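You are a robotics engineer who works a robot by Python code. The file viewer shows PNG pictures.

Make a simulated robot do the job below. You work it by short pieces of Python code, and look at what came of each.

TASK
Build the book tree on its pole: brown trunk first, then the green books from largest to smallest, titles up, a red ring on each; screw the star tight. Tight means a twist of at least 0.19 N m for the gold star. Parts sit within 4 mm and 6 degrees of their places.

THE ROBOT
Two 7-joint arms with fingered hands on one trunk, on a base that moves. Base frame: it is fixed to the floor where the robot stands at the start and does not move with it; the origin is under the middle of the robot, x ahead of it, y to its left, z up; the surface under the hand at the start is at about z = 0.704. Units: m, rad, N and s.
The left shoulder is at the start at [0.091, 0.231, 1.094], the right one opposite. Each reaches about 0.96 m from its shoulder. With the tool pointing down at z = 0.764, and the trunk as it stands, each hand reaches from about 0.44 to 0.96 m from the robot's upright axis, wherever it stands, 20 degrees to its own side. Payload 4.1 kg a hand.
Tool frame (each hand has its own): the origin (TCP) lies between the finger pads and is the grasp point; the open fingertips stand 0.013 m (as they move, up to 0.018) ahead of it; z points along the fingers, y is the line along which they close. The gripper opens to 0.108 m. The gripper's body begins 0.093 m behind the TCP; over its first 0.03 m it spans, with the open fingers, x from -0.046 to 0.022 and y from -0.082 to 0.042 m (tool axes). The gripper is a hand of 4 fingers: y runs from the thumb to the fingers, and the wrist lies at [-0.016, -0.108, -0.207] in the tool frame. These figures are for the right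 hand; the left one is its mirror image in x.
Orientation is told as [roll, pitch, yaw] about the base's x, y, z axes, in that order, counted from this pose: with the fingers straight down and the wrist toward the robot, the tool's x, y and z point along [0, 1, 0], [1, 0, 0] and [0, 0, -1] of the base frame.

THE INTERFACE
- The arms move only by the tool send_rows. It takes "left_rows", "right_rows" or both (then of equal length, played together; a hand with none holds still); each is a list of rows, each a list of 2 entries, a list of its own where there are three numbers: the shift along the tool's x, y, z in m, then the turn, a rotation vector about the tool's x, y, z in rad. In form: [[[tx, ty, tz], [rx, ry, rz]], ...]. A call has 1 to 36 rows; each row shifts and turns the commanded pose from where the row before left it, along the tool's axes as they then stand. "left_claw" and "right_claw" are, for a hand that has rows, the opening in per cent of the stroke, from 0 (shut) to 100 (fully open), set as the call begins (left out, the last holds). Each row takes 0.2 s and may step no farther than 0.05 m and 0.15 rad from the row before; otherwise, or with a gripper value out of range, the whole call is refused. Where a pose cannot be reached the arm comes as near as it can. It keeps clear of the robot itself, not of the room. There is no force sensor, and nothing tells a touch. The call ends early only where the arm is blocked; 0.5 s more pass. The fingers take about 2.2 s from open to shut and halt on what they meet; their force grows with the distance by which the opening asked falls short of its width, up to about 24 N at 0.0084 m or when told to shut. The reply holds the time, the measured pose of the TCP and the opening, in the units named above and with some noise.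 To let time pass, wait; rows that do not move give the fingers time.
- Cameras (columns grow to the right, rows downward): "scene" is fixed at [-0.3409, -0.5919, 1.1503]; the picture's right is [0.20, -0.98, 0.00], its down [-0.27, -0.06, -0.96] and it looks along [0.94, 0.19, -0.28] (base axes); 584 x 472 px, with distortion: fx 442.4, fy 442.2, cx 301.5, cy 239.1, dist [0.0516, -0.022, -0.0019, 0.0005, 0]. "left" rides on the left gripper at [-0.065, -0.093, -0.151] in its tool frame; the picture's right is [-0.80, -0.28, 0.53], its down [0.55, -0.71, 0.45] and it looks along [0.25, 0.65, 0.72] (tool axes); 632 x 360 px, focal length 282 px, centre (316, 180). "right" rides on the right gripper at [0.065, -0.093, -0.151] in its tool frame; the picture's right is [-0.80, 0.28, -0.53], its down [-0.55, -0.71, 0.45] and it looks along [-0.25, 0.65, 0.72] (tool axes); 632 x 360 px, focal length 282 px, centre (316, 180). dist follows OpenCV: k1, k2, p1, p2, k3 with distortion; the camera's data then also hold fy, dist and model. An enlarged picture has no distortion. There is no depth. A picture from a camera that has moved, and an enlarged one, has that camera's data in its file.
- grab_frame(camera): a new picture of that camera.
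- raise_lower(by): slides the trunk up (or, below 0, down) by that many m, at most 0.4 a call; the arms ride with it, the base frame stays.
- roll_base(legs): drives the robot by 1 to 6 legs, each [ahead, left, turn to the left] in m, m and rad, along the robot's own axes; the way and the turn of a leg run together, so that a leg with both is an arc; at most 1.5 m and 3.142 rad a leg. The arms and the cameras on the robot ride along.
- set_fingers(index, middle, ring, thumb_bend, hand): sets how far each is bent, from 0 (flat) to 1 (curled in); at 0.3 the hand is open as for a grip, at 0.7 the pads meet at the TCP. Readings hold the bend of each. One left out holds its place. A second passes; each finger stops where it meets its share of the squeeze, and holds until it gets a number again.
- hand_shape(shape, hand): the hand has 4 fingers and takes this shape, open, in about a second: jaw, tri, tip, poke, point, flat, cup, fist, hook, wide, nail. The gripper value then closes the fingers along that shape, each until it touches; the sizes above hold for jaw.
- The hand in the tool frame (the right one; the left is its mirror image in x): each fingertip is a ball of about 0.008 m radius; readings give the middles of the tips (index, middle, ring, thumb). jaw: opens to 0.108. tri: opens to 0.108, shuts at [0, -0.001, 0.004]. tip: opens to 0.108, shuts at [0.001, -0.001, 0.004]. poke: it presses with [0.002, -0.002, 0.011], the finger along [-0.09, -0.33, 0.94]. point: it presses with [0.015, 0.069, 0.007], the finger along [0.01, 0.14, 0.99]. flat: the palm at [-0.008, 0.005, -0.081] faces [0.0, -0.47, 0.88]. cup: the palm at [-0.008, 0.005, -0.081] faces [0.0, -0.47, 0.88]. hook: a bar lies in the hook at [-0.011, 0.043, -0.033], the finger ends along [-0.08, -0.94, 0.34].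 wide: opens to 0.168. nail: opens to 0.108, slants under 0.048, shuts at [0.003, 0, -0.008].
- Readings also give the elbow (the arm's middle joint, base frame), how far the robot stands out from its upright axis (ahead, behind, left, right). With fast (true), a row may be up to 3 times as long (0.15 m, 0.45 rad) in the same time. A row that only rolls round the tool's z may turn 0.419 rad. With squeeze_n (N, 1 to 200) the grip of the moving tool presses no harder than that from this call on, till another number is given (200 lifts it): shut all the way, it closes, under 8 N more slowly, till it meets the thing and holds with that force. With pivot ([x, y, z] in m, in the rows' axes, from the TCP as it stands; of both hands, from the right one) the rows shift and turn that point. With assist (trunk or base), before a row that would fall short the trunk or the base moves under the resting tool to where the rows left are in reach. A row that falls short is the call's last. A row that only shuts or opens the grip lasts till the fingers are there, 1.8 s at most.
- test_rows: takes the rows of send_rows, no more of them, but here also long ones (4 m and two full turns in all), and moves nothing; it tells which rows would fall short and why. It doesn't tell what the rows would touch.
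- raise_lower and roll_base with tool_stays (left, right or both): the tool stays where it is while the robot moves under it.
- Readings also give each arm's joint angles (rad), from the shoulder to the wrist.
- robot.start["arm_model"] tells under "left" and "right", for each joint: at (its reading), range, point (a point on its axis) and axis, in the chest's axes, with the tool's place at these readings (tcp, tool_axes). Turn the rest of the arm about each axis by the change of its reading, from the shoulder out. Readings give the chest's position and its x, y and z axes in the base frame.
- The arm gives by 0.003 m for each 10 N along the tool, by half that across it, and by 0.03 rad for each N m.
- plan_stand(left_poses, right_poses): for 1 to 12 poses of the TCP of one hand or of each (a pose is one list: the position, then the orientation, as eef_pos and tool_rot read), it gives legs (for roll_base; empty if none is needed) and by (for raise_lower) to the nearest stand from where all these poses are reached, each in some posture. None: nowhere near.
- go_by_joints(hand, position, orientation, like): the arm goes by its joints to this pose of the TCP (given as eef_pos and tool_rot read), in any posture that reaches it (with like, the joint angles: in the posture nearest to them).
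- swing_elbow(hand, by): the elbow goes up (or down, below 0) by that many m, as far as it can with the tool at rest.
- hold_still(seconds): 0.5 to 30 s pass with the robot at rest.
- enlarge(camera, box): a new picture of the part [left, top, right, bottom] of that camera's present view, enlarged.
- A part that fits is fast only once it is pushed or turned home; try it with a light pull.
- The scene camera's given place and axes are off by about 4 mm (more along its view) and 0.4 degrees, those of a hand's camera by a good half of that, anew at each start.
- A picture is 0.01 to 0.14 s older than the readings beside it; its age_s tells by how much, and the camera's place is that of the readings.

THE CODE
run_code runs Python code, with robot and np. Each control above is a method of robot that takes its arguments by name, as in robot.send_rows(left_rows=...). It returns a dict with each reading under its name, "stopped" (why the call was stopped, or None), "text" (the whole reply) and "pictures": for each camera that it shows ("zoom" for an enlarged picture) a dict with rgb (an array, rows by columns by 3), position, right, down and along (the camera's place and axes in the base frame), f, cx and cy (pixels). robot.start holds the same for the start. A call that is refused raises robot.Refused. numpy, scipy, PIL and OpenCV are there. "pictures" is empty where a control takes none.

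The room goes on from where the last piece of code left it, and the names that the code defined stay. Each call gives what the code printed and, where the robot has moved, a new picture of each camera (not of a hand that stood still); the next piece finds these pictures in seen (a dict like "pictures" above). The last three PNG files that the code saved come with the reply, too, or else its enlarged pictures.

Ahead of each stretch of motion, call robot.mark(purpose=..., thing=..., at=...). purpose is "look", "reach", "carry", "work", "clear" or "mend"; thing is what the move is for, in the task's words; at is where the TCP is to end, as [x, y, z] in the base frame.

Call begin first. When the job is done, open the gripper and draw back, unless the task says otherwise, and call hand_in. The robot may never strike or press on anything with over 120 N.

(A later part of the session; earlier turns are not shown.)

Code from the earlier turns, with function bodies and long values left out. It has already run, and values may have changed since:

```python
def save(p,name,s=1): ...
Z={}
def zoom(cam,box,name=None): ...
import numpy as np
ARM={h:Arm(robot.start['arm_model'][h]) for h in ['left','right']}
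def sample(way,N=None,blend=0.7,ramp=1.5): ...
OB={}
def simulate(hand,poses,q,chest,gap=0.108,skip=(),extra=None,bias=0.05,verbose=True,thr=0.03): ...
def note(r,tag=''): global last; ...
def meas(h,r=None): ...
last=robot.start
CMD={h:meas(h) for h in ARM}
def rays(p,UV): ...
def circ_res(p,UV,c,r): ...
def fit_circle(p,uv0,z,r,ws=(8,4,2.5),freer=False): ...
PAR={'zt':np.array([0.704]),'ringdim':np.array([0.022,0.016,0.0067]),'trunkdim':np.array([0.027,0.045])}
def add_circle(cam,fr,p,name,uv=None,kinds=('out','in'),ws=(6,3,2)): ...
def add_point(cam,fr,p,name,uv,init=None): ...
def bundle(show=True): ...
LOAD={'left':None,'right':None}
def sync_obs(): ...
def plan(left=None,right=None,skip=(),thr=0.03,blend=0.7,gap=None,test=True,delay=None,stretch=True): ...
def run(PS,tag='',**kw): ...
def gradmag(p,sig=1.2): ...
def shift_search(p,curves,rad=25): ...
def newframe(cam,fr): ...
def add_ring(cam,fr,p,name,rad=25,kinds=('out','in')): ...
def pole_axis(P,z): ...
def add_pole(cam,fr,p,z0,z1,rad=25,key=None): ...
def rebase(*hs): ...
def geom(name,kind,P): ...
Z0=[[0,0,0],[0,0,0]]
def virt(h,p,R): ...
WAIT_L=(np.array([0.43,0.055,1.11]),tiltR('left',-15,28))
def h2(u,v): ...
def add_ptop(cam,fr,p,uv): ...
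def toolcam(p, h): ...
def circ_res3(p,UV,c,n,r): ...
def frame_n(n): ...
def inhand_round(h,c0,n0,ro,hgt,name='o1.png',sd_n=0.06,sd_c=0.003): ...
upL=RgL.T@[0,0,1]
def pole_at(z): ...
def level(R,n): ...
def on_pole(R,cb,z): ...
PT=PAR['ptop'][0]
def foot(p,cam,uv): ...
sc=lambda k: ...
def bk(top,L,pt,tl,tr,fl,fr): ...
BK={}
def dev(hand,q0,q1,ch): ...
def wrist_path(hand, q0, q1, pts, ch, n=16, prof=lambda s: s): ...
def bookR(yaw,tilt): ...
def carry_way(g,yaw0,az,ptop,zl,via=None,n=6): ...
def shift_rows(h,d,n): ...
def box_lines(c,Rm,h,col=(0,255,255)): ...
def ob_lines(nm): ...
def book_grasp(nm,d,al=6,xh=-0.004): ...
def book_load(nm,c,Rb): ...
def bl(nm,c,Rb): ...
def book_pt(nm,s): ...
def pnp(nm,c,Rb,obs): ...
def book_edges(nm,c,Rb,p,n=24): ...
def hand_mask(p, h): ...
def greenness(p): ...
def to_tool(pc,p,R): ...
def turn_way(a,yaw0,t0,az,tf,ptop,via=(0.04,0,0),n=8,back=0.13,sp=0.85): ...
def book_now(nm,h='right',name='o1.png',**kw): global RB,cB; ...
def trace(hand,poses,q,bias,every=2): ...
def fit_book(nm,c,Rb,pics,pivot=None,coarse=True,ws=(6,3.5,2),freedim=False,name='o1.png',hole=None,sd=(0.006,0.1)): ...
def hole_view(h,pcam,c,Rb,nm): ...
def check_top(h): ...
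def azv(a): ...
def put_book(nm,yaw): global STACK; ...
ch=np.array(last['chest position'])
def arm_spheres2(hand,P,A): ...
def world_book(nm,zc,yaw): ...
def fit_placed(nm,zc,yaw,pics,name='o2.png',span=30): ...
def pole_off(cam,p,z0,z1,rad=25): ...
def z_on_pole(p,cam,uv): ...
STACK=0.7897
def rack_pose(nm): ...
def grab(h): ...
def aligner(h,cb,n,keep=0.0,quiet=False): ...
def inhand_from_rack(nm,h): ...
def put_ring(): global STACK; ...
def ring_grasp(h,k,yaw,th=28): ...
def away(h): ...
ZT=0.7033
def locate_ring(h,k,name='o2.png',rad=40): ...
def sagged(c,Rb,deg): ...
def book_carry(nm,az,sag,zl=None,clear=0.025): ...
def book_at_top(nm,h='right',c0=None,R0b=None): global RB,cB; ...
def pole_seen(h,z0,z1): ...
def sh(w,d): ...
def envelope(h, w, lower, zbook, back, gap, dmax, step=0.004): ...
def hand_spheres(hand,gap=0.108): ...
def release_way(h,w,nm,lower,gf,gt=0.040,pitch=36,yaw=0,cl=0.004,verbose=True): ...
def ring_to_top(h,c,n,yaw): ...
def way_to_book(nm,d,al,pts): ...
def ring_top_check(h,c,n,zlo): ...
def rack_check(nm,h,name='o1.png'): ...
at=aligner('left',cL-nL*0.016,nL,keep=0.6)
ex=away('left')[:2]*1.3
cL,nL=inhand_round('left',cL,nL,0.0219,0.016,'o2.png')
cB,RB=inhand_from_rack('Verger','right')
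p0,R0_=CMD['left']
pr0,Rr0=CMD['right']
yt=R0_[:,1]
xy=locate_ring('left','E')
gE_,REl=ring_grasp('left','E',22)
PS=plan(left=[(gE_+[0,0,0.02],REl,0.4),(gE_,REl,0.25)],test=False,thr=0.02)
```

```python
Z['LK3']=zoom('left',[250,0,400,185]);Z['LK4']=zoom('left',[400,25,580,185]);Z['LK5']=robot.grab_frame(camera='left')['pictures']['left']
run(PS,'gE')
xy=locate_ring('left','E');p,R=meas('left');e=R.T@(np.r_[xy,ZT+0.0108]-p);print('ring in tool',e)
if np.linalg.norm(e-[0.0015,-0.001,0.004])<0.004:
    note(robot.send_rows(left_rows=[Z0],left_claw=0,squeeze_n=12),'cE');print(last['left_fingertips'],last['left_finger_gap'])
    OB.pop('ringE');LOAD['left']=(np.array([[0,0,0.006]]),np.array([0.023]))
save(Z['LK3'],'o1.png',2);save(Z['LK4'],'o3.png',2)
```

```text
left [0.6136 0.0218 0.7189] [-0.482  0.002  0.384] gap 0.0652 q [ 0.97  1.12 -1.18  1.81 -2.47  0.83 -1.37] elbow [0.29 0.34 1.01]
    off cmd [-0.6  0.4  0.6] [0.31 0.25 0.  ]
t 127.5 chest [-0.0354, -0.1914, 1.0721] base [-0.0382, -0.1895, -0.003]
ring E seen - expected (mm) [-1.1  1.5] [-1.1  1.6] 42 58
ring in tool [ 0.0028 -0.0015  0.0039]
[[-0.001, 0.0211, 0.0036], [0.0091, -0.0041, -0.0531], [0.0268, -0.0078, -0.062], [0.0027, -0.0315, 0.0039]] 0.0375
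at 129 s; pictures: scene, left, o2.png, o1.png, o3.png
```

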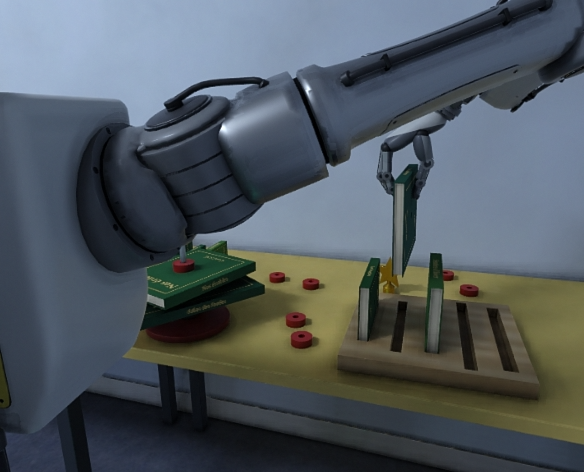

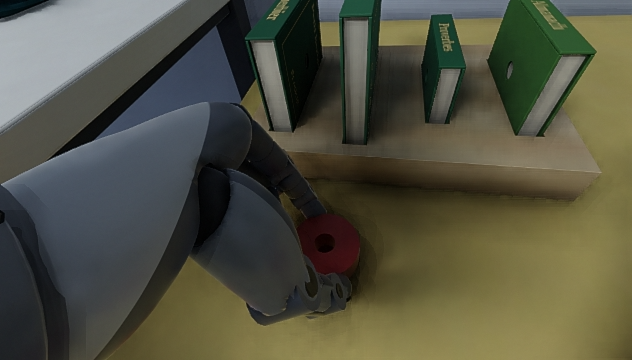

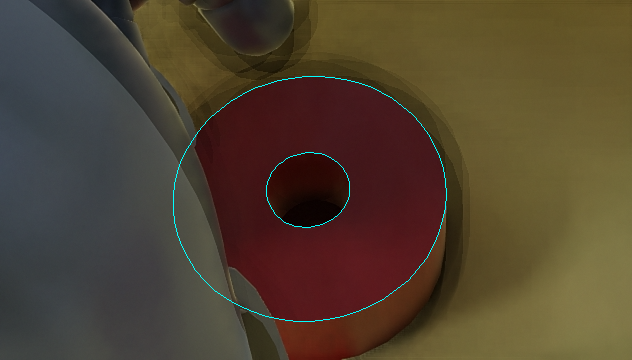

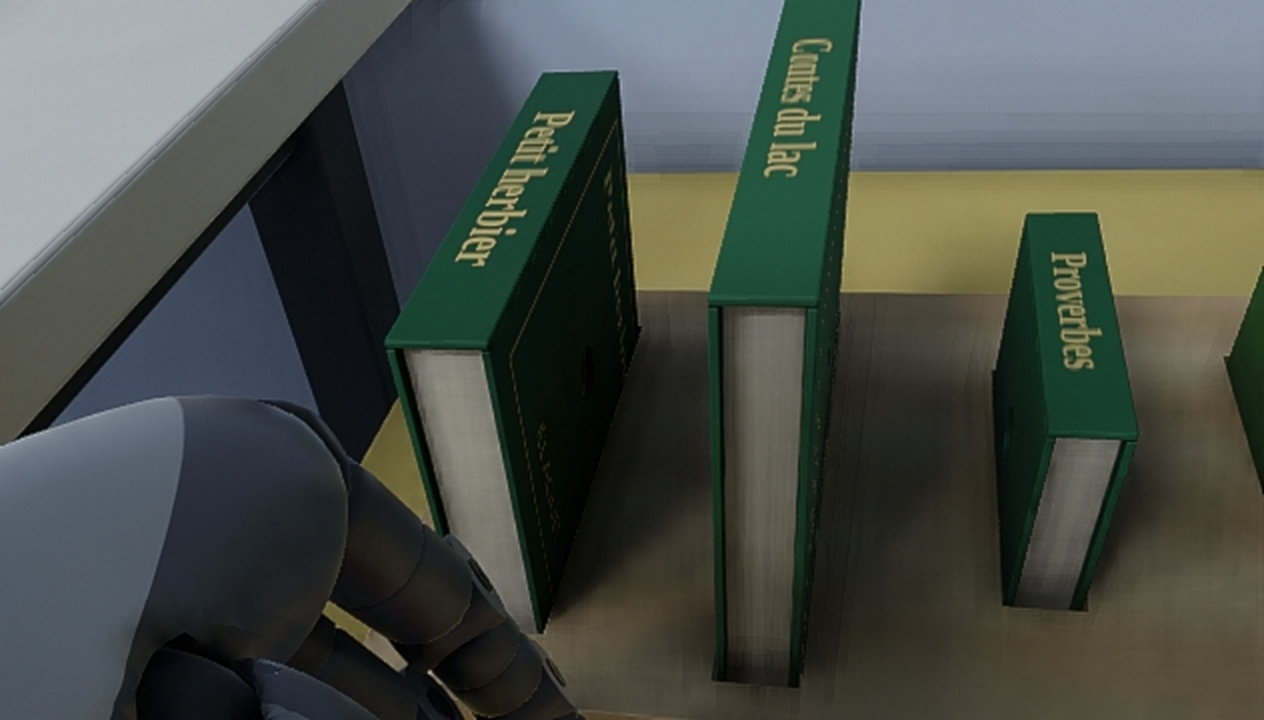

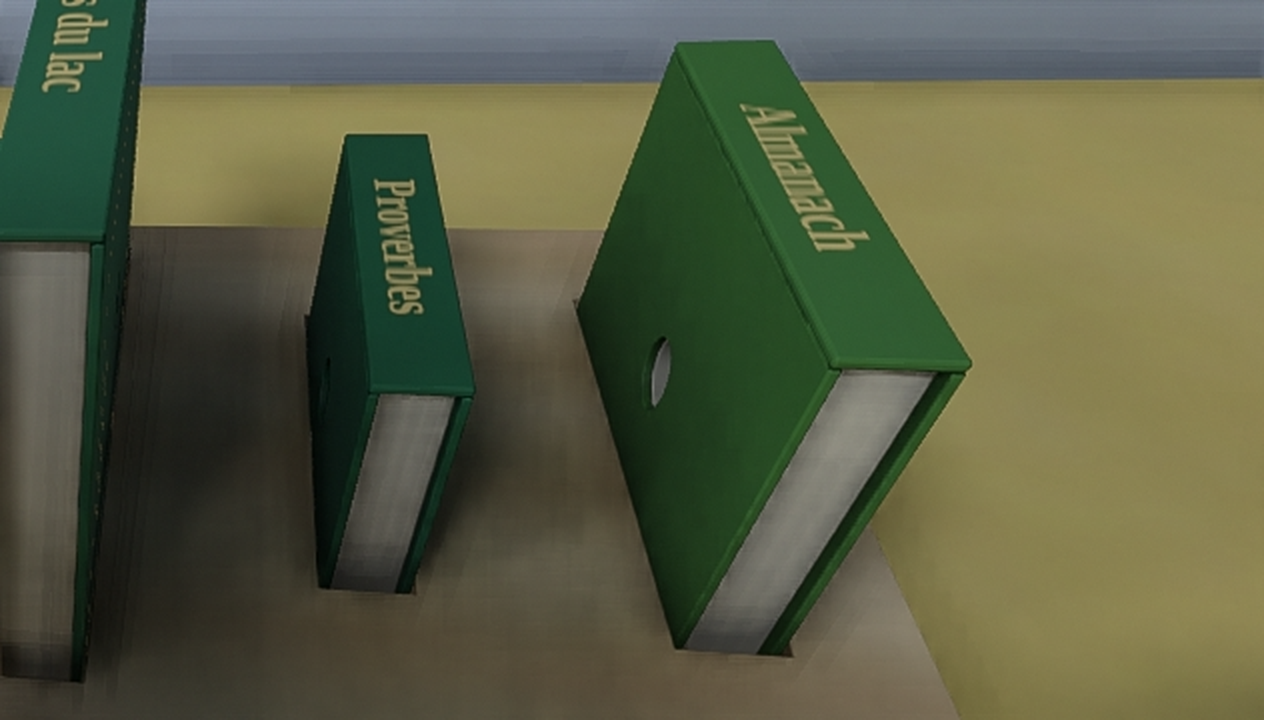

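```python
def preview(nm,lower,az,sag,zl,y2=0,h='right'):
    way,cE,RE=book_carry(nm,az,sag,zl=zl);ps_=sample([CMD[h]]+way);Q=trace(h,ps_,np.array(last[h+'_joint angles']),0.002);q=Q[-1]
    print('az',az,len(ps_),'rows',np.round(q,2),'j4max %.2f j6max %.2f'%(Q[:,3].max(),Q[:,5].max()));ptop,Rf=way[-1][:2]
    w0,rel=release_way(h,(ptop-[0,0,ptop[2]-STACK-0.07],Rf),nm,[lower],0.013,yaw=y2);SK=[k for k in OB if k.startswith('p') or k=='trunk']
    q,_=simulate(h,sample([(ptop,Rf),w0+(0.6,)]),q,ch,gap=0.012,thr=0.07,skip=SK);simulate(h,sample([w0]+rel,blend=0.3),q,ch,gap=(0.013,0.04),thr=0.05,skip=SK)
CMD['right']=((CMD['right'][0]+meas('right')[0])/2,CMD['right'][1])
for az in (72,80): preview('Verger','pErables',az,5,1.02)
```

```text
az 72 33 rows [ 1.89  1.43 -1.7   2.2  -0.73  0.33 -0.6 ] j4max 2.24 j6max 1.60
underside above ring (mm) [42, 36, 27, 19, 13, 8, -1] pole room [24, 27, 25, 23, 22, 45, 77] grip depth 0.045
right 12 rows err 0.0000 margin 0.26 maxdq 0.06 end q [ 1.34  1.2  -1.81  2.16 -1.06 -0.07 -0.81] elbow [ 0.3  -0.71  1.11]
     []
right 12 rows err 0.0000 margin 0.01 maxdq 0.19 end q [ 2.15  1.   -2.55  2.19 -1.07  0.15 -0.44] elbow [ 0.32 -0.6   1.31]
     []
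az 80 34 rows [ 1.77  1.41 -1.61  2.13 -0.51  0.45 -0.94] j4max 2.14 j6max 1.61
underside above ring (mm) [42, 36, 28, 19, 13, 10, -1] pole room [24, 27, 25, 22, 22, 45, 77] grip depth 0.045
right 12 rows err 0.0000 margin 0.33 maxdq 0.06 end q [ 1.14  1.21 -1.59  2.11 -0.67  0.16 -1.33] elbow [ 0.29 -0.73  1.07]
     [('arm', 'Foug', 0.059, 11)]
right 12 rows err 0.0000 margin 0.08 maxdq 0.18 end q [ 2.07  1.08 -2.48  2.12 -0.83  0.27 -0.87] elbow [ 0.31 -0.63  1.29]
     []
at 129 s; pictures: none, as the robot has not moved
```

```python
way,cE,RE=book_carry('Verger',78,5,zl=1.02);pl0=CMD['left'][0]
PS=plan(right=way,left=[(pl0+[0,0,0.07],CMD['left'][1],0.6),WAIT_L],thr=0.02,stretch=False)
robot.mark(purpose='carry',thing='third green book (Le Grand Verger)',at=np.r_[way[-1][0][:2],0.89].tolist())
run(PS,'topV');print(last['right_fingertips'])
at=book_at_top('Verger','right',cE,RE)
o1=pole_seen('left',0.88,0.98);o2=pole_seen('right',0.88,1.0)
```

```text
left 34 rows err 0.0000 margin 0.35 maxdq 0.18 end q [ 1.33  1.78 -0.95  2.01 -1.    0.99 -2.65] elbow [0.12 0.41 1.2 ]
     [('load', 'table', -0.005, 0), ('hand', 'table', 0.01, 0), ('hand', 'rackL', 0.015, 0)]
right 34 rows err 0.0000 margin 0.35 maxdq 0.20 end q [ 1.79  1.42 -1.63  2.15 -0.55  0.42 -0.87] elbow [ 0.24 -0.72  1.23]
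     []
arm-arm 0.117 at 33
every row is in reach
left [0.4312 0.0531 1.1072] [-0.489  0.001 -0.259] gap 0.036 q [ 1.29  1.79 -0.92  2.03 -1.    0.96 -2.65] elbow [0.11 0.4  1.2 ]
    off cmd [ 1.2 -1.9 -2.8] [-0.    0.06  0.16]
right [ 0.4643 -0.2162  1.1402] [2.82  1.426 1.048] gap 0.0141 q [ 1.78  1.41 -1.62  2.16 -0.57  0.42 -0.86] elbow [ 0.24 -0.73  1.23]
    off cmd [-0.3  0.2 -1.7] [-0.27  0.15  0.24]
t 137.8 chest [-0.0364, -0.1886, 1.0734] base [-0.0382, -0.1895, -0.003]
[[0.008, 0.0143, 0.0032], [-0.0094, 0.013, 0.0028], [-0.0282, 0.0124, -0.0001], [-0.0005, -0.0167, 0.0031]]
Verger pts 74 inl 73 c [-0.3  5.6 41.6] +- [0.1 0.1 0.2] turn [-0.7  0.8  1.1] dims [220.8  19.2 163.4]
Verger pts 98 inl 93 c [-0.2  5.6 41.7] +- [0.1 0.1 0.1] turn [ 0.   0.1 -0.2] dims [220.8  19.2 163.4]
hole off axis (mm) [-0.5 -0.1] z 1.1307 tilt 1.4 deg
left pole offset 0.47 mm along [0.9  0.43] width 12.1
right pole offset -0.97 mm along [-1.   -0.09] width 11.8
at 138 s; pictures: scene, right, left, o1.png, o2.png
```

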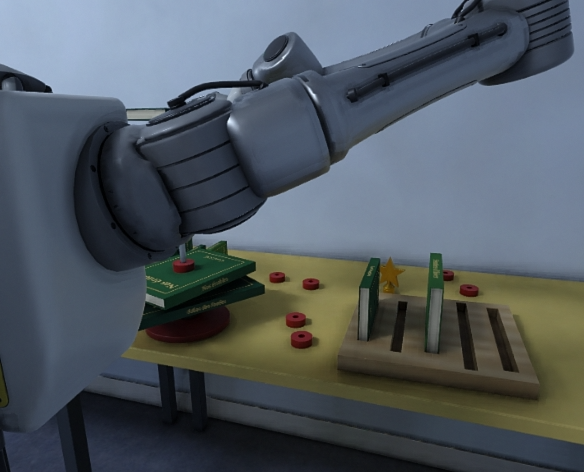

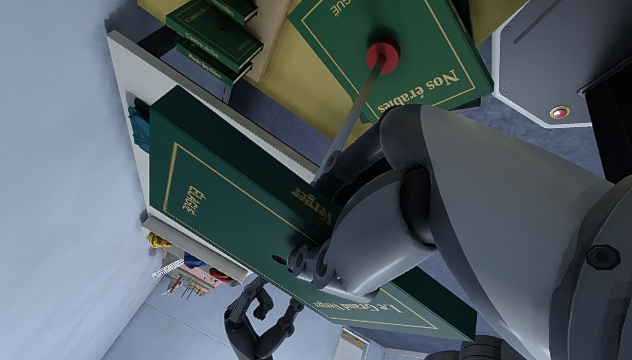

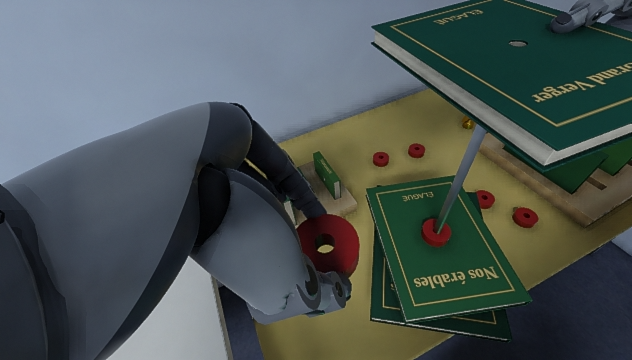

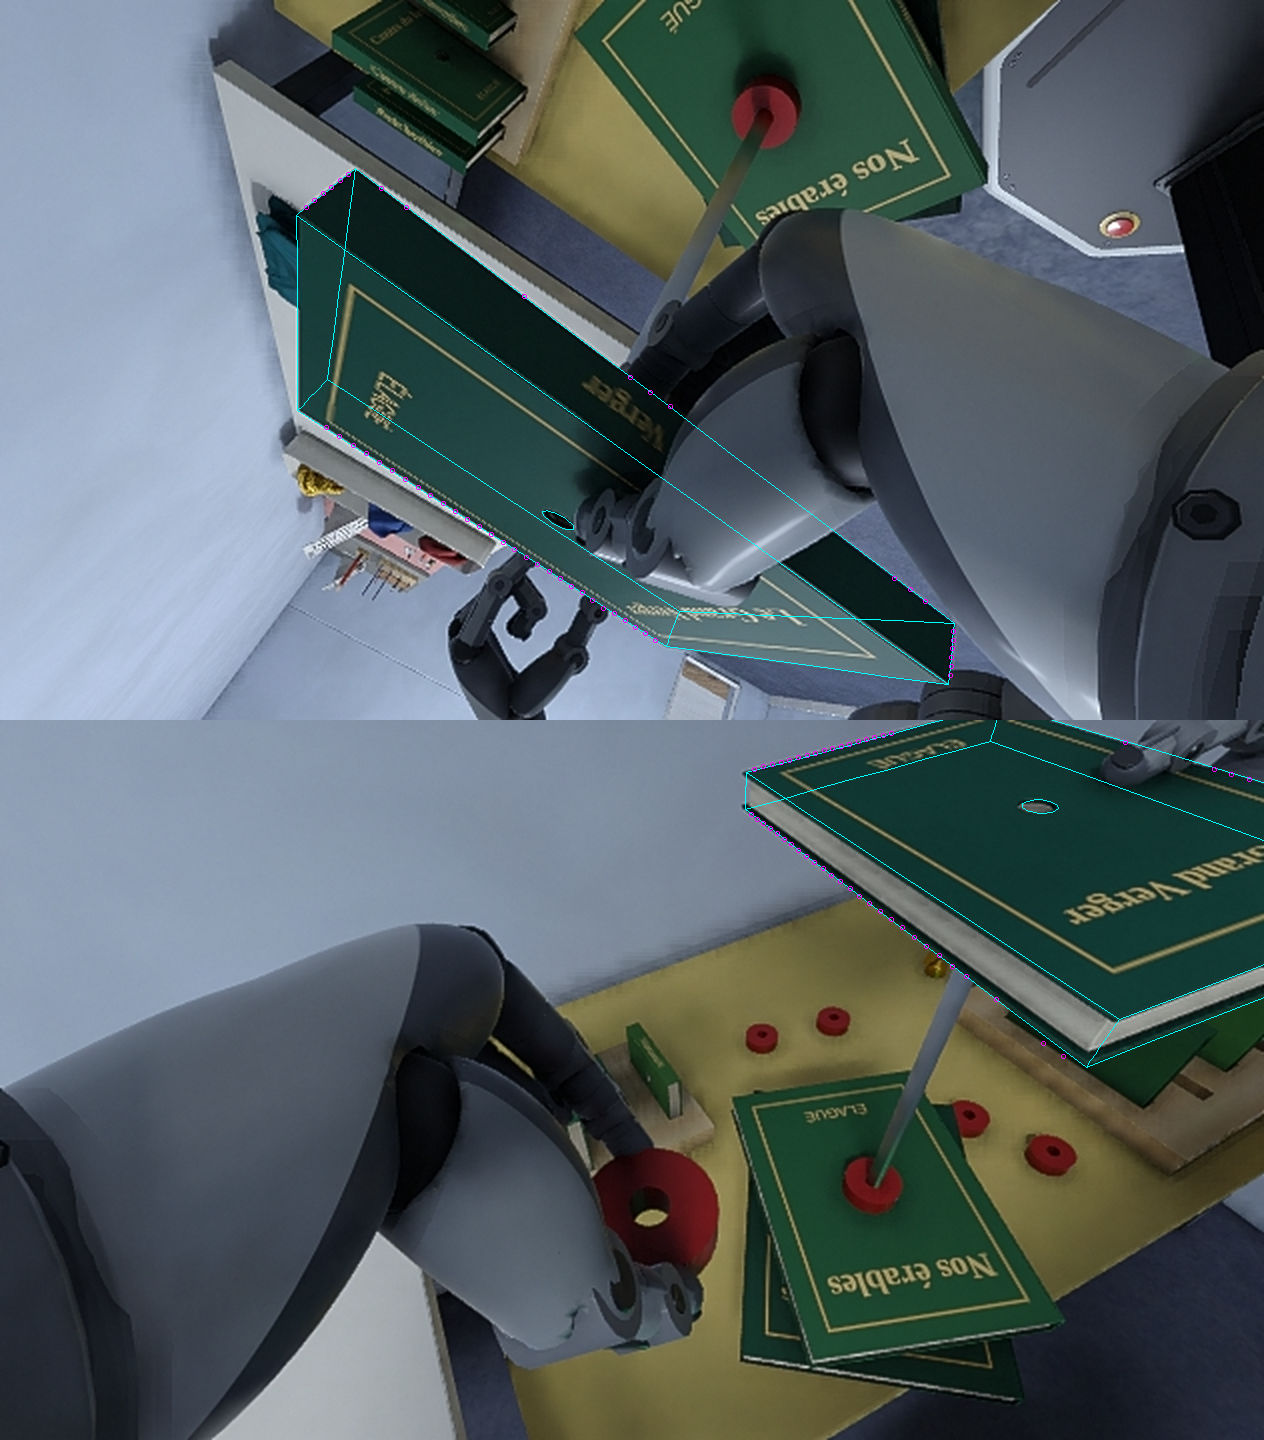

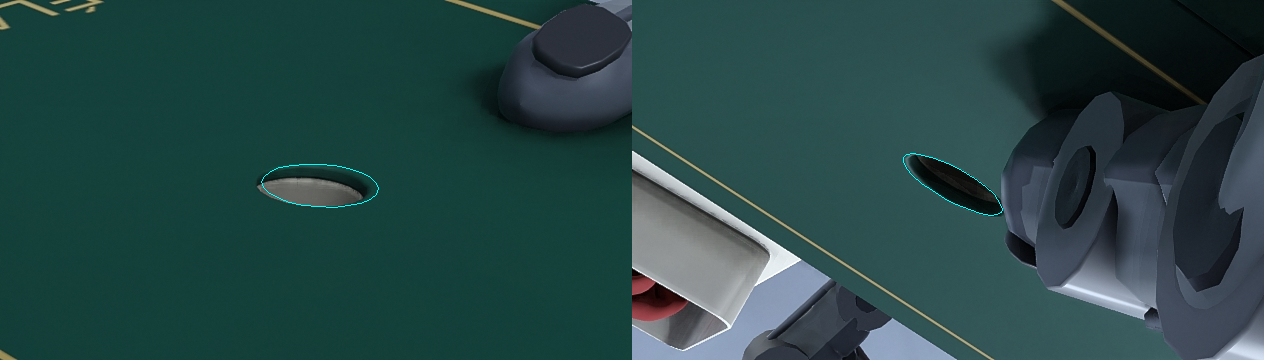

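```python
def thread_book(nm,h,at,ex):
    global cB,RB
    PS=plan(**{h:[sh(at(PT+0.008,0.2),ex),sh(at(PT-0.02,0.14),ex),sh(at(PT-0.05,0.3),ex)]},blend=0.3,test=False,thr=-1)
    run(PS,'in'+nm);o='left' if h=='right' else 'right';p,R=meas(h)
    cB,RB=fit_book(nm,cB,RB,[toolcam(robot.grab_frame(camera=h)['pictures'][h],h),to_tool(grab(o),p,R)],coarse=False)
    _=aligner(h,cB-RB[:,1]*BK[nm]['t']/2,RB[:,1])
thread_book('Verger','right',at,[0.5,0])
def plan_down(nm,h,lower,y2=0,yaw=0,pitch=36):
    p,R=meas(h);CMD[h]=((CMD[h][0]+p)/2,CMD[h][1]);n=R.T@[0,0,1]*0.5+RB[:,1]*0.5;n/=np.linalg.norm(n)
    at=aligner(h,cB-RB[:,1]*BK[nm]['t']/2,n,keep=0.5,quiet=True);gf=np.mean([f[1] for f in last[h+'_fingertips'][:3]])
    w0,rel=release_way(h,at(STACK+0.06,1,yaw),nm,lower,gf,yaw=y2,pitch=pitch);SK=[k for k in OB if k.startswith('p') or k=='trunk']
    PS=plan(**{h:[at(1.04,0.5),(w0[0]+[0,0,0.02],w0[1],0.6),(w0[0]+[0,0,0.001],w0[1],0.25)]},thr=0.05,skip=SK,blend=0.4)
    q=trace(h,PS[h],np.array(last[h+'_joint angles']),0.005)[-1];simulate(h,sample([w0]+rel,blend=0.3),q,np.array(last['chest position']),gap=(gf,0.04),thr=0.02)
    return PS,rel
PS,rel=plan_down('Verger','right',['pErables','pAtlas'],y2=4)
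```

```text
right 11 rows err 0.0000 margin 0.31 maxdq 0.03 end q [ 1.59  1.38 -1.62  2.2  -0.63  0.28 -0.99] elbow [ 0.26 -0.73  1.19]
     []
arm-arm 0.108 at 6
right [ 0.4658 -0.2176  1.065 ] [2.74  1.402 0.967] gap 0.0137 q [ 1.58  1.37 -1.62  2.2  -0.66  0.28 -0.96] elbow [ 0.26 -0.73  1.19]
    off cmd [ 0.3 -1.3 -3. ] [-0.15  0.1   0.12]
t 140.5 chest [-0.0365, -0.189, 1.0734] base [-0.0382, -0.1895, -0.003]
Verger pts 145 inl 105 c [ 1.1  6.2 42. ] +- [0.1 0.1 0.1] turn [-0.3  0.1 -0.2] dims [220.8  19.2 163.4]
hole off axis (mm) [ 2.6 -1.3] z 1.0559 tilt 0.2 deg
underside above ring (mm) [43, 37, 29, 20, 14, 10, -1] pole room [23, 27, 25, 23, 23, 46, 78] grip depth 0.046
right 10 rows err 0.0000 margin 0.31 maxdq 0.06 end q [ 1.12  1.21 -1.57  2.12 -0.77  0.12 -1.23] elbow [ 0.28 -0.73  1.06]
     []
arm-arm 0.115 at 0
every row is in reach
right 12 rows err 0.0000 margin 0.18 maxdq 0.18 end q [ 2.    1.13 -2.39  2.11 -0.94  0.33 -0.83] elbow [ 0.31 -0.64  1.27]
     [('hand', 'pErables', 0.003, 7)]
at 140 s; pictures: scene, right, o1.png
```

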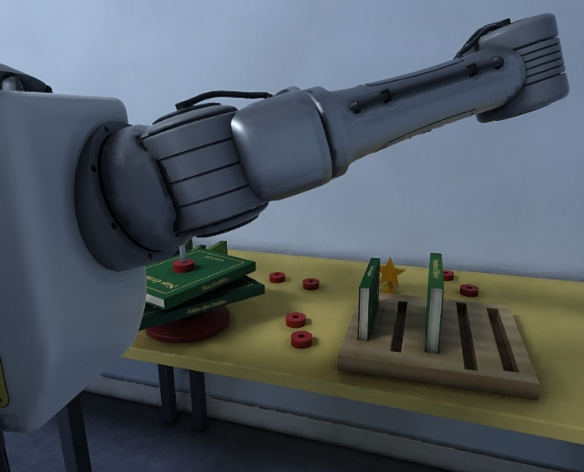

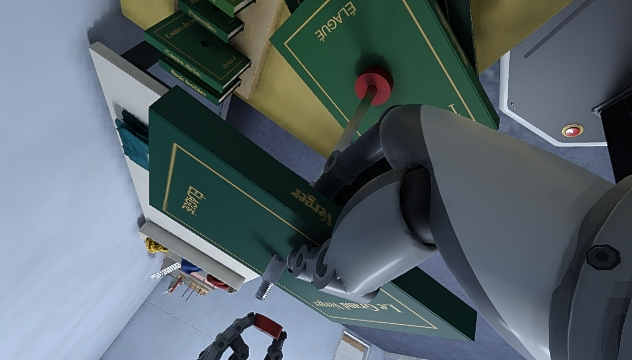

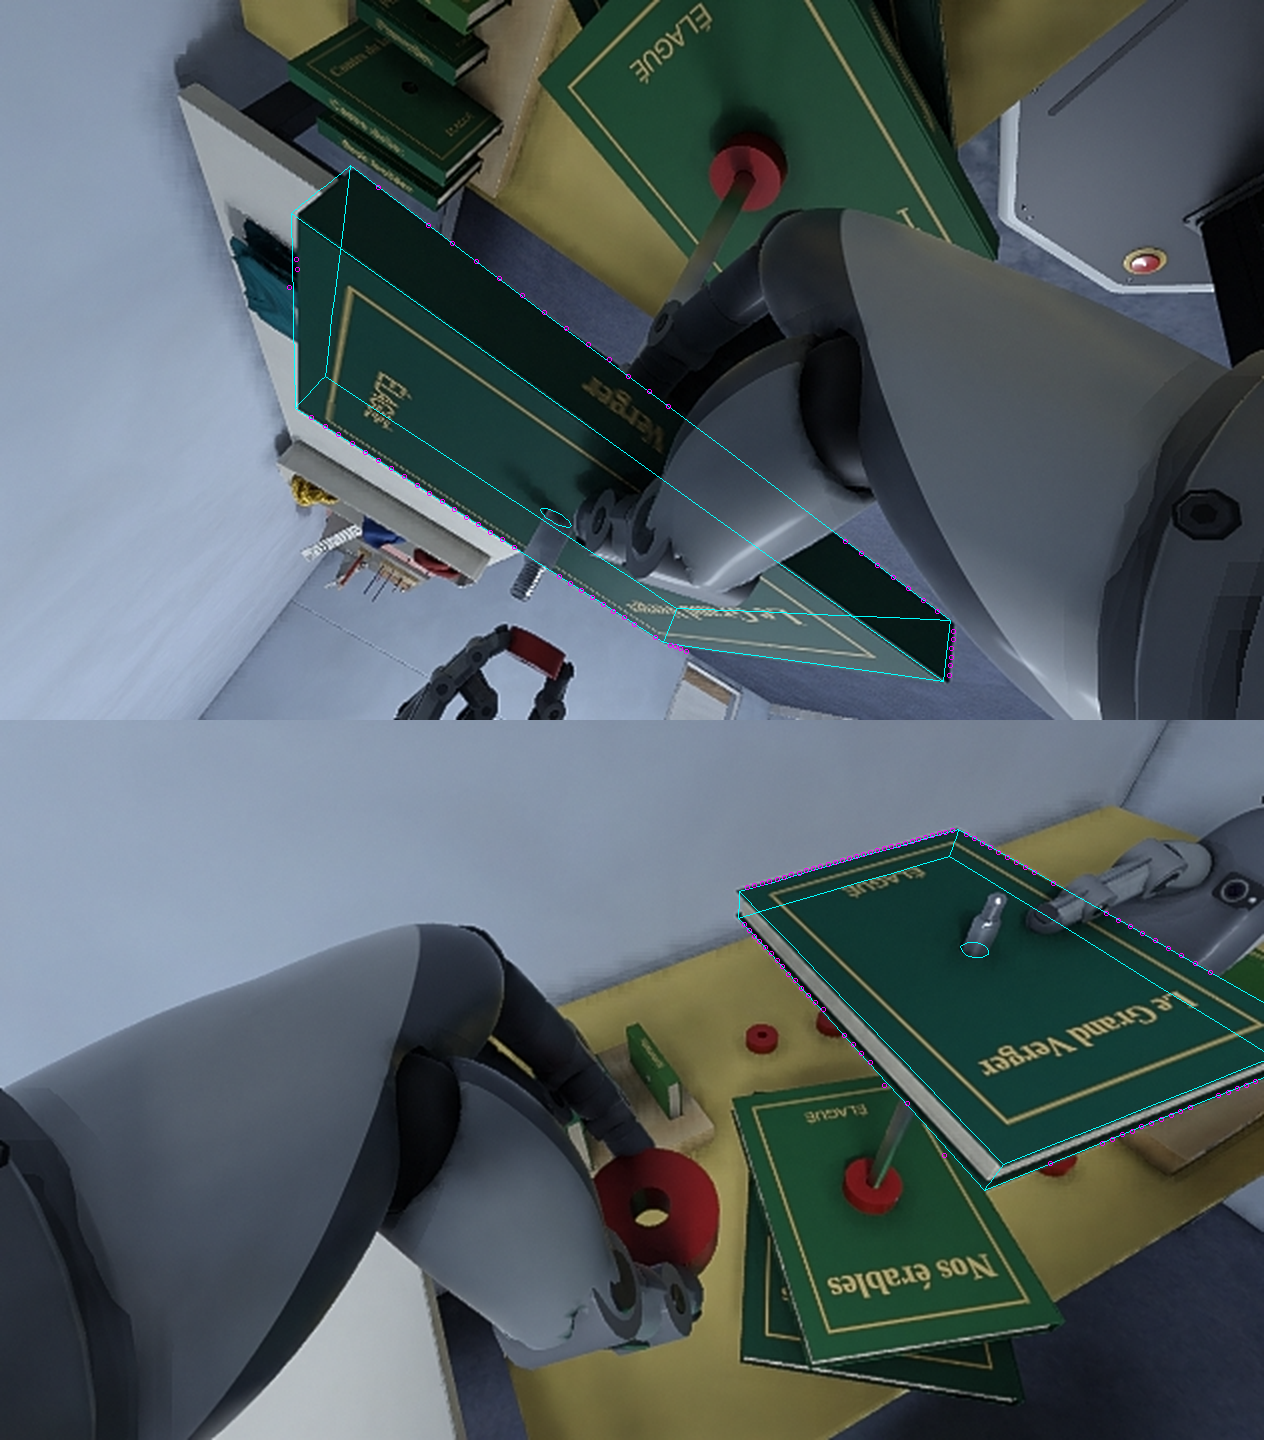

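```python
book_now('Verger',coarse=False)
PS,rel=plan_down('Verger','right',['pErables','pAtlas'],y2=4)
run(PS,'downV');print(CMD['right'][0])
def release_book(nm,h,rel,thing,tb=0.46):
    robot.mark(purpose='clear',thing=thing,at=rel[-1][0].tolist())
    note(robot.set_fingers(thumb_bend=tb,hand=h),'rel'+nm);LOAD[h]=None;print(last[h+'_fingertips'])
    PS=plan(**{h:rel},thr=0.004,blend=0.3,gap={h:(0.013,0.04)},test=False);run(PS,'wd'+nm)
p,R=meas('right');Rw=R@RB;y0=np.degrees(np.arctan2(Rw[1,0],Rw[0,0]))
if abs(p[2]-CMD['right'][0][2])<0.004 and not last['stopped']:
    release_book('Verger','right',rel,'third green book (Le Grand Verger)')
    yV,_=fit_placed('Verger',STACK+0.0096,y0,[grab('left'),grab('right')]);put_book('Verger',yV);print(STACK)
```

```text
Verger pts 75 inl 73 c [-0.1  5.8 41.4] +- [0.1 0.1 0.1] turn [-0.1 -0.1  0.2] dims [220.8  19.2 163.4]
underside above ring (mm) [43, 37, 29, 20, 14, 10, -1] pole room [23, 27, 25, 23, 23, 46, 78] grip depth 0.046
right 10 rows err 0.0000 margin 0.31 maxdq 0.06 end q [ 1.12  1.21 -1.56  2.12 -0.77  0.12 -1.24] elbow [ 0.28 -0.73  1.06]
     []
arm-arm 0.116 at 0
every row is in reach
right 12 rows err 0.0000 margin 0.18 maxdq 0.18 end q [ 2.    1.13 -2.39  2.11 -0.94  0.33 -0.83] elbow [ 0.31 -0.65  1.27]
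     [('hand', 'pErables', 0.003, 7)]
right [ 0.4638 -0.2162  0.8935] [2.741 1.401 0.969] gap 0.0137 q [ 1.13  1.21 -1.57  2.12 -0.82  0.12 -1.19] elbow [ 0.28 -0.73  1.06]
    off cmd [-1.5  0.1  0.6] [-0.22  0.07  0.18]
t 143.0 chest [-0.0363, -0.1887, 1.0734] base [-0.0382, -0.1895, -0.003]
[ 0.4653 -0.2163  0.8929]
[[0.008, 0.0143, 0.0032], [-0.0089, 0.0143, 0.0037], [-0.0273, 0.0118, 0.0009], [-0.0041, -0.039, 0.0027]]
right 12 rows err 0.0000 margin 0.23 maxdq 0.17 end q [ 1.97  1.15 -2.34  2.1  -1.    0.37 -0.78] elbow [ 0.31 -0.65  1.26]
     [('hand', 'pErables', 0.004, 7)]
arm-arm 0.290 at 0
right [ 0.4494 -0.2836  0.8613] [ 0.13   1.094 -1.551] gap 0.0404 q [ 1.94  1.15 -2.27  2.1  -1.09  0.4  -0.69] elbow [ 0.31 -0.66  1.25]
    off cmd [-1.7  1.9  1.3] [-0.25  0.05  0.16]
t 147.9 chest [-0.0375, -0.1891, 1.0725] base [-0.0382, -0.1895, -0.003]
Verger pts 144 inl 114 c [ 474.4 -176.3  852.7] +- [0.1 0.1 0.2] turn [-0.  -0.   0.6] dims [220.8  19.2 163.4]
yaw -12.9 tilt 0.0  z off -0.7 mm
0.8630402686061805
at 148 s; pictures: scene, right, o1.png, o2.png
```

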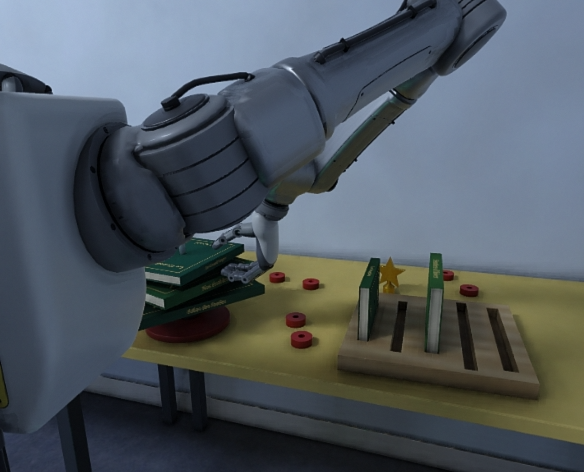

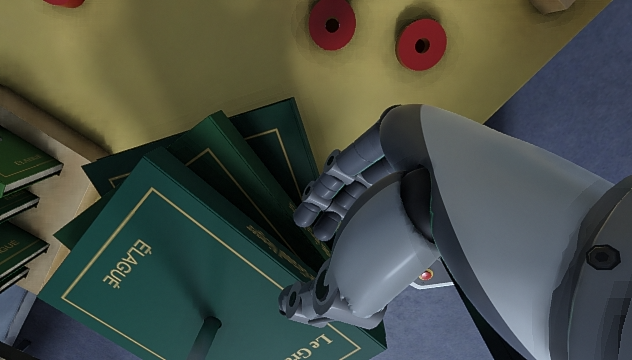

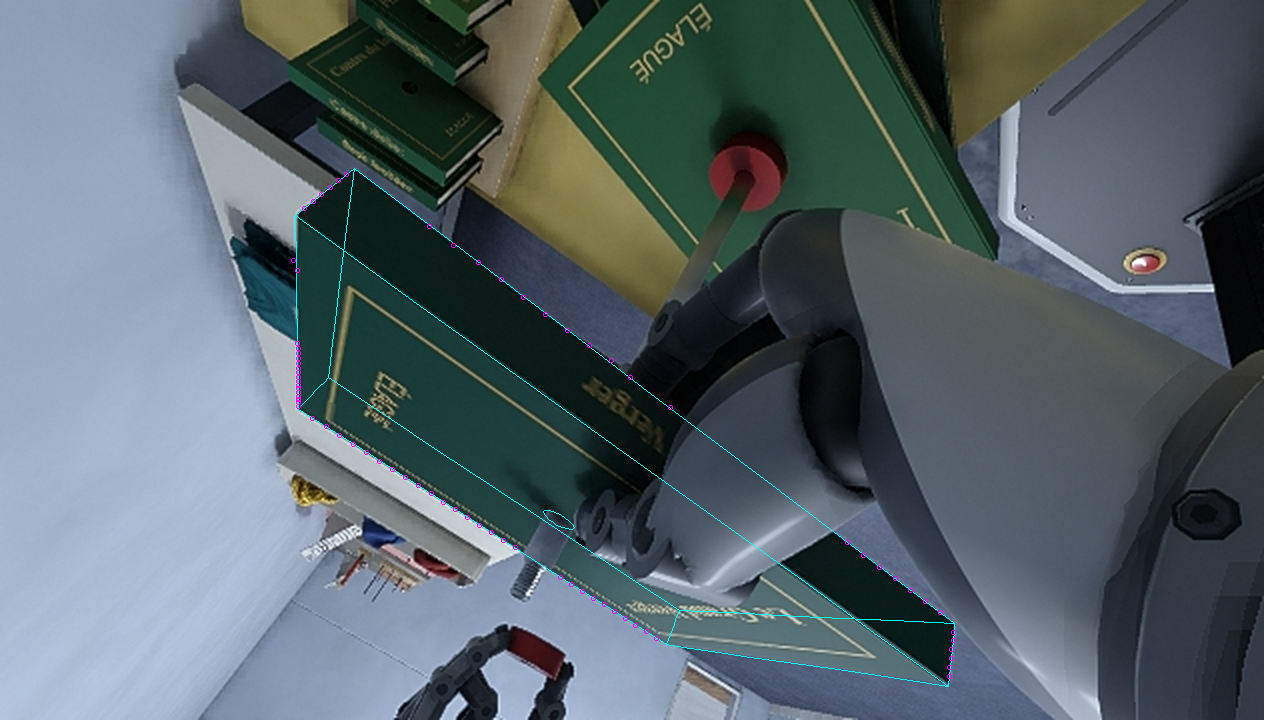

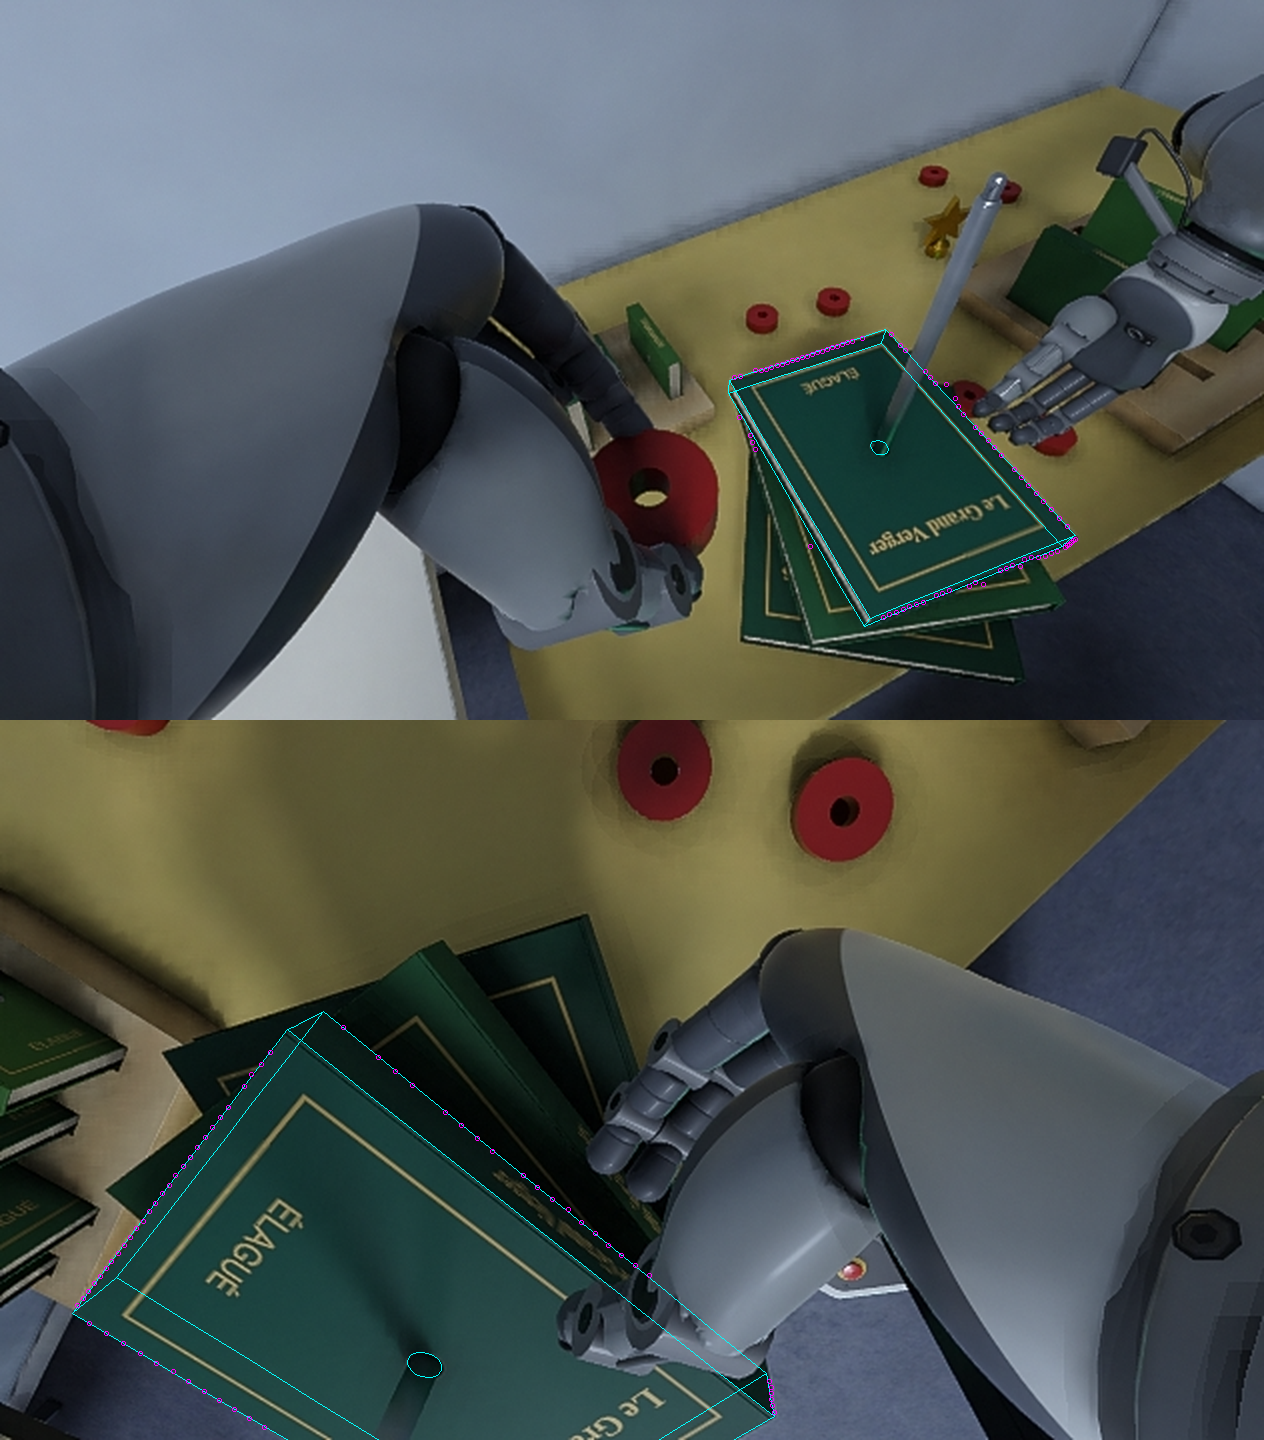

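```python
cL,nL=inhand_round('left',np.array([0.0008,-0.005,-0.0014]),upL,0.0219,0.016,'o1.png')
for h in ARM: CMD[h]=((CMD[h][0]+meas(h)[0])/2,CMD[h][1])
BK['Sentiers']['mid']=BK['Sentiers']['mid']+[0.0015,0.0005,0]
p0=CMD['right'][0]
way,gS,RS=way_to_book('Sentiers',0.030,2,[p0+[0.01,-0.025,0.045],[0.51,-0.43,0.96],[0.51,-0.6,0.96]])
PS=plan(right=way,left=ring_to_top('left',cL,nL,-25),delay={'left':6},gap={'right':0.032},thr=0.03)
robot.mark(purpose='carry',thing='red ring for the third book (right hand reaches for the fourth book)',at=[0.477,-0.178,0.878])
run(PS,'topE3',right_claw=30)
cL,nL,at,o=ring_top_check('left',cL,nL,STACK+0.02)
dS=rack_check('Sentiers','right')
```

```text
left top centre [ 1.3 -4.4 -0.3] n [-0.4711 -0.0005 -0.8821] tilt from prior 0.1 deg inliers 54 41
left 27 rows err 0.0000 margin 0.37 maxdq 0.05 end q [ 1.68  1.09 -1.05  1.81 -1.32  1.08 -2.23] elbow [0.33 0.27 1.21]
     [('load', 'pole', 0.0, 26), ('hand', 'pole', 0.02, 26)]
right 27 rows err 0.0000 margin 0.00 maxdq 0.09 end q [ 1.9   1.55 -2.54  1.4  -0.28  1.16  1.12] elbow [ 0.19 -0.75  1.22]
     [('hand', 'Sentiers', 0.012, 26), ('hand', 'pErables', 0.025, 0), ('hand', 'pVerger', 0.027, 0)]
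arm-arm 0.312 at 18
every row is in reach
left [ 0.4764 -0.1799  1.1362] [-0.491 -0.001 -0.431] gap 0.035 q [ 1.69  1.12 -1.05  1.84 -1.32  1.07 -2.21] elbow [0.33 0.28 1.21]
    off cmd [-0.  -1.9  0.5] [-0.06 -0.07  0.31]
right [ 0.4831 -0.6846  0.8768] [0.003 0.034 1.49 ] gap 0.0337 q [ 1.63  1.63 -2.12  1.41 -0.47  1.2   1.26] elbow [ 0.17 -0.77  1.19]
    off cmd [-0.9  1.9  0.4] [ 0.07  0.17 -0.04]
t 154.6 chest [-0.0354, -0.191, 1.0716] base [-0.0382, -0.1895, -0.003]
left top centre [ 1.  -4.8 -0.7] n [-0.4626 -0.0148 -0.8865] tilt from prior 1.0 deg inliers 57 40
hole off axis (mm) [-0.2 -2. ] z 1.1203 tilt 1.1 deg
left pole offset 0.95 mm along [0.55 0.83] width 11.5
Sentiers pts 114 inl 104 c [ 486.8 -686.1  795.3] +- [0.1 0.1 0.2] turn [-0.3 -0.   0.2] dims [196.8  23.  123.4]
rack: seen - expected (mm) [-1.2  1.2  0.6]
at 155 s; pictures: scene, right, left, o2.png, o1.png
```

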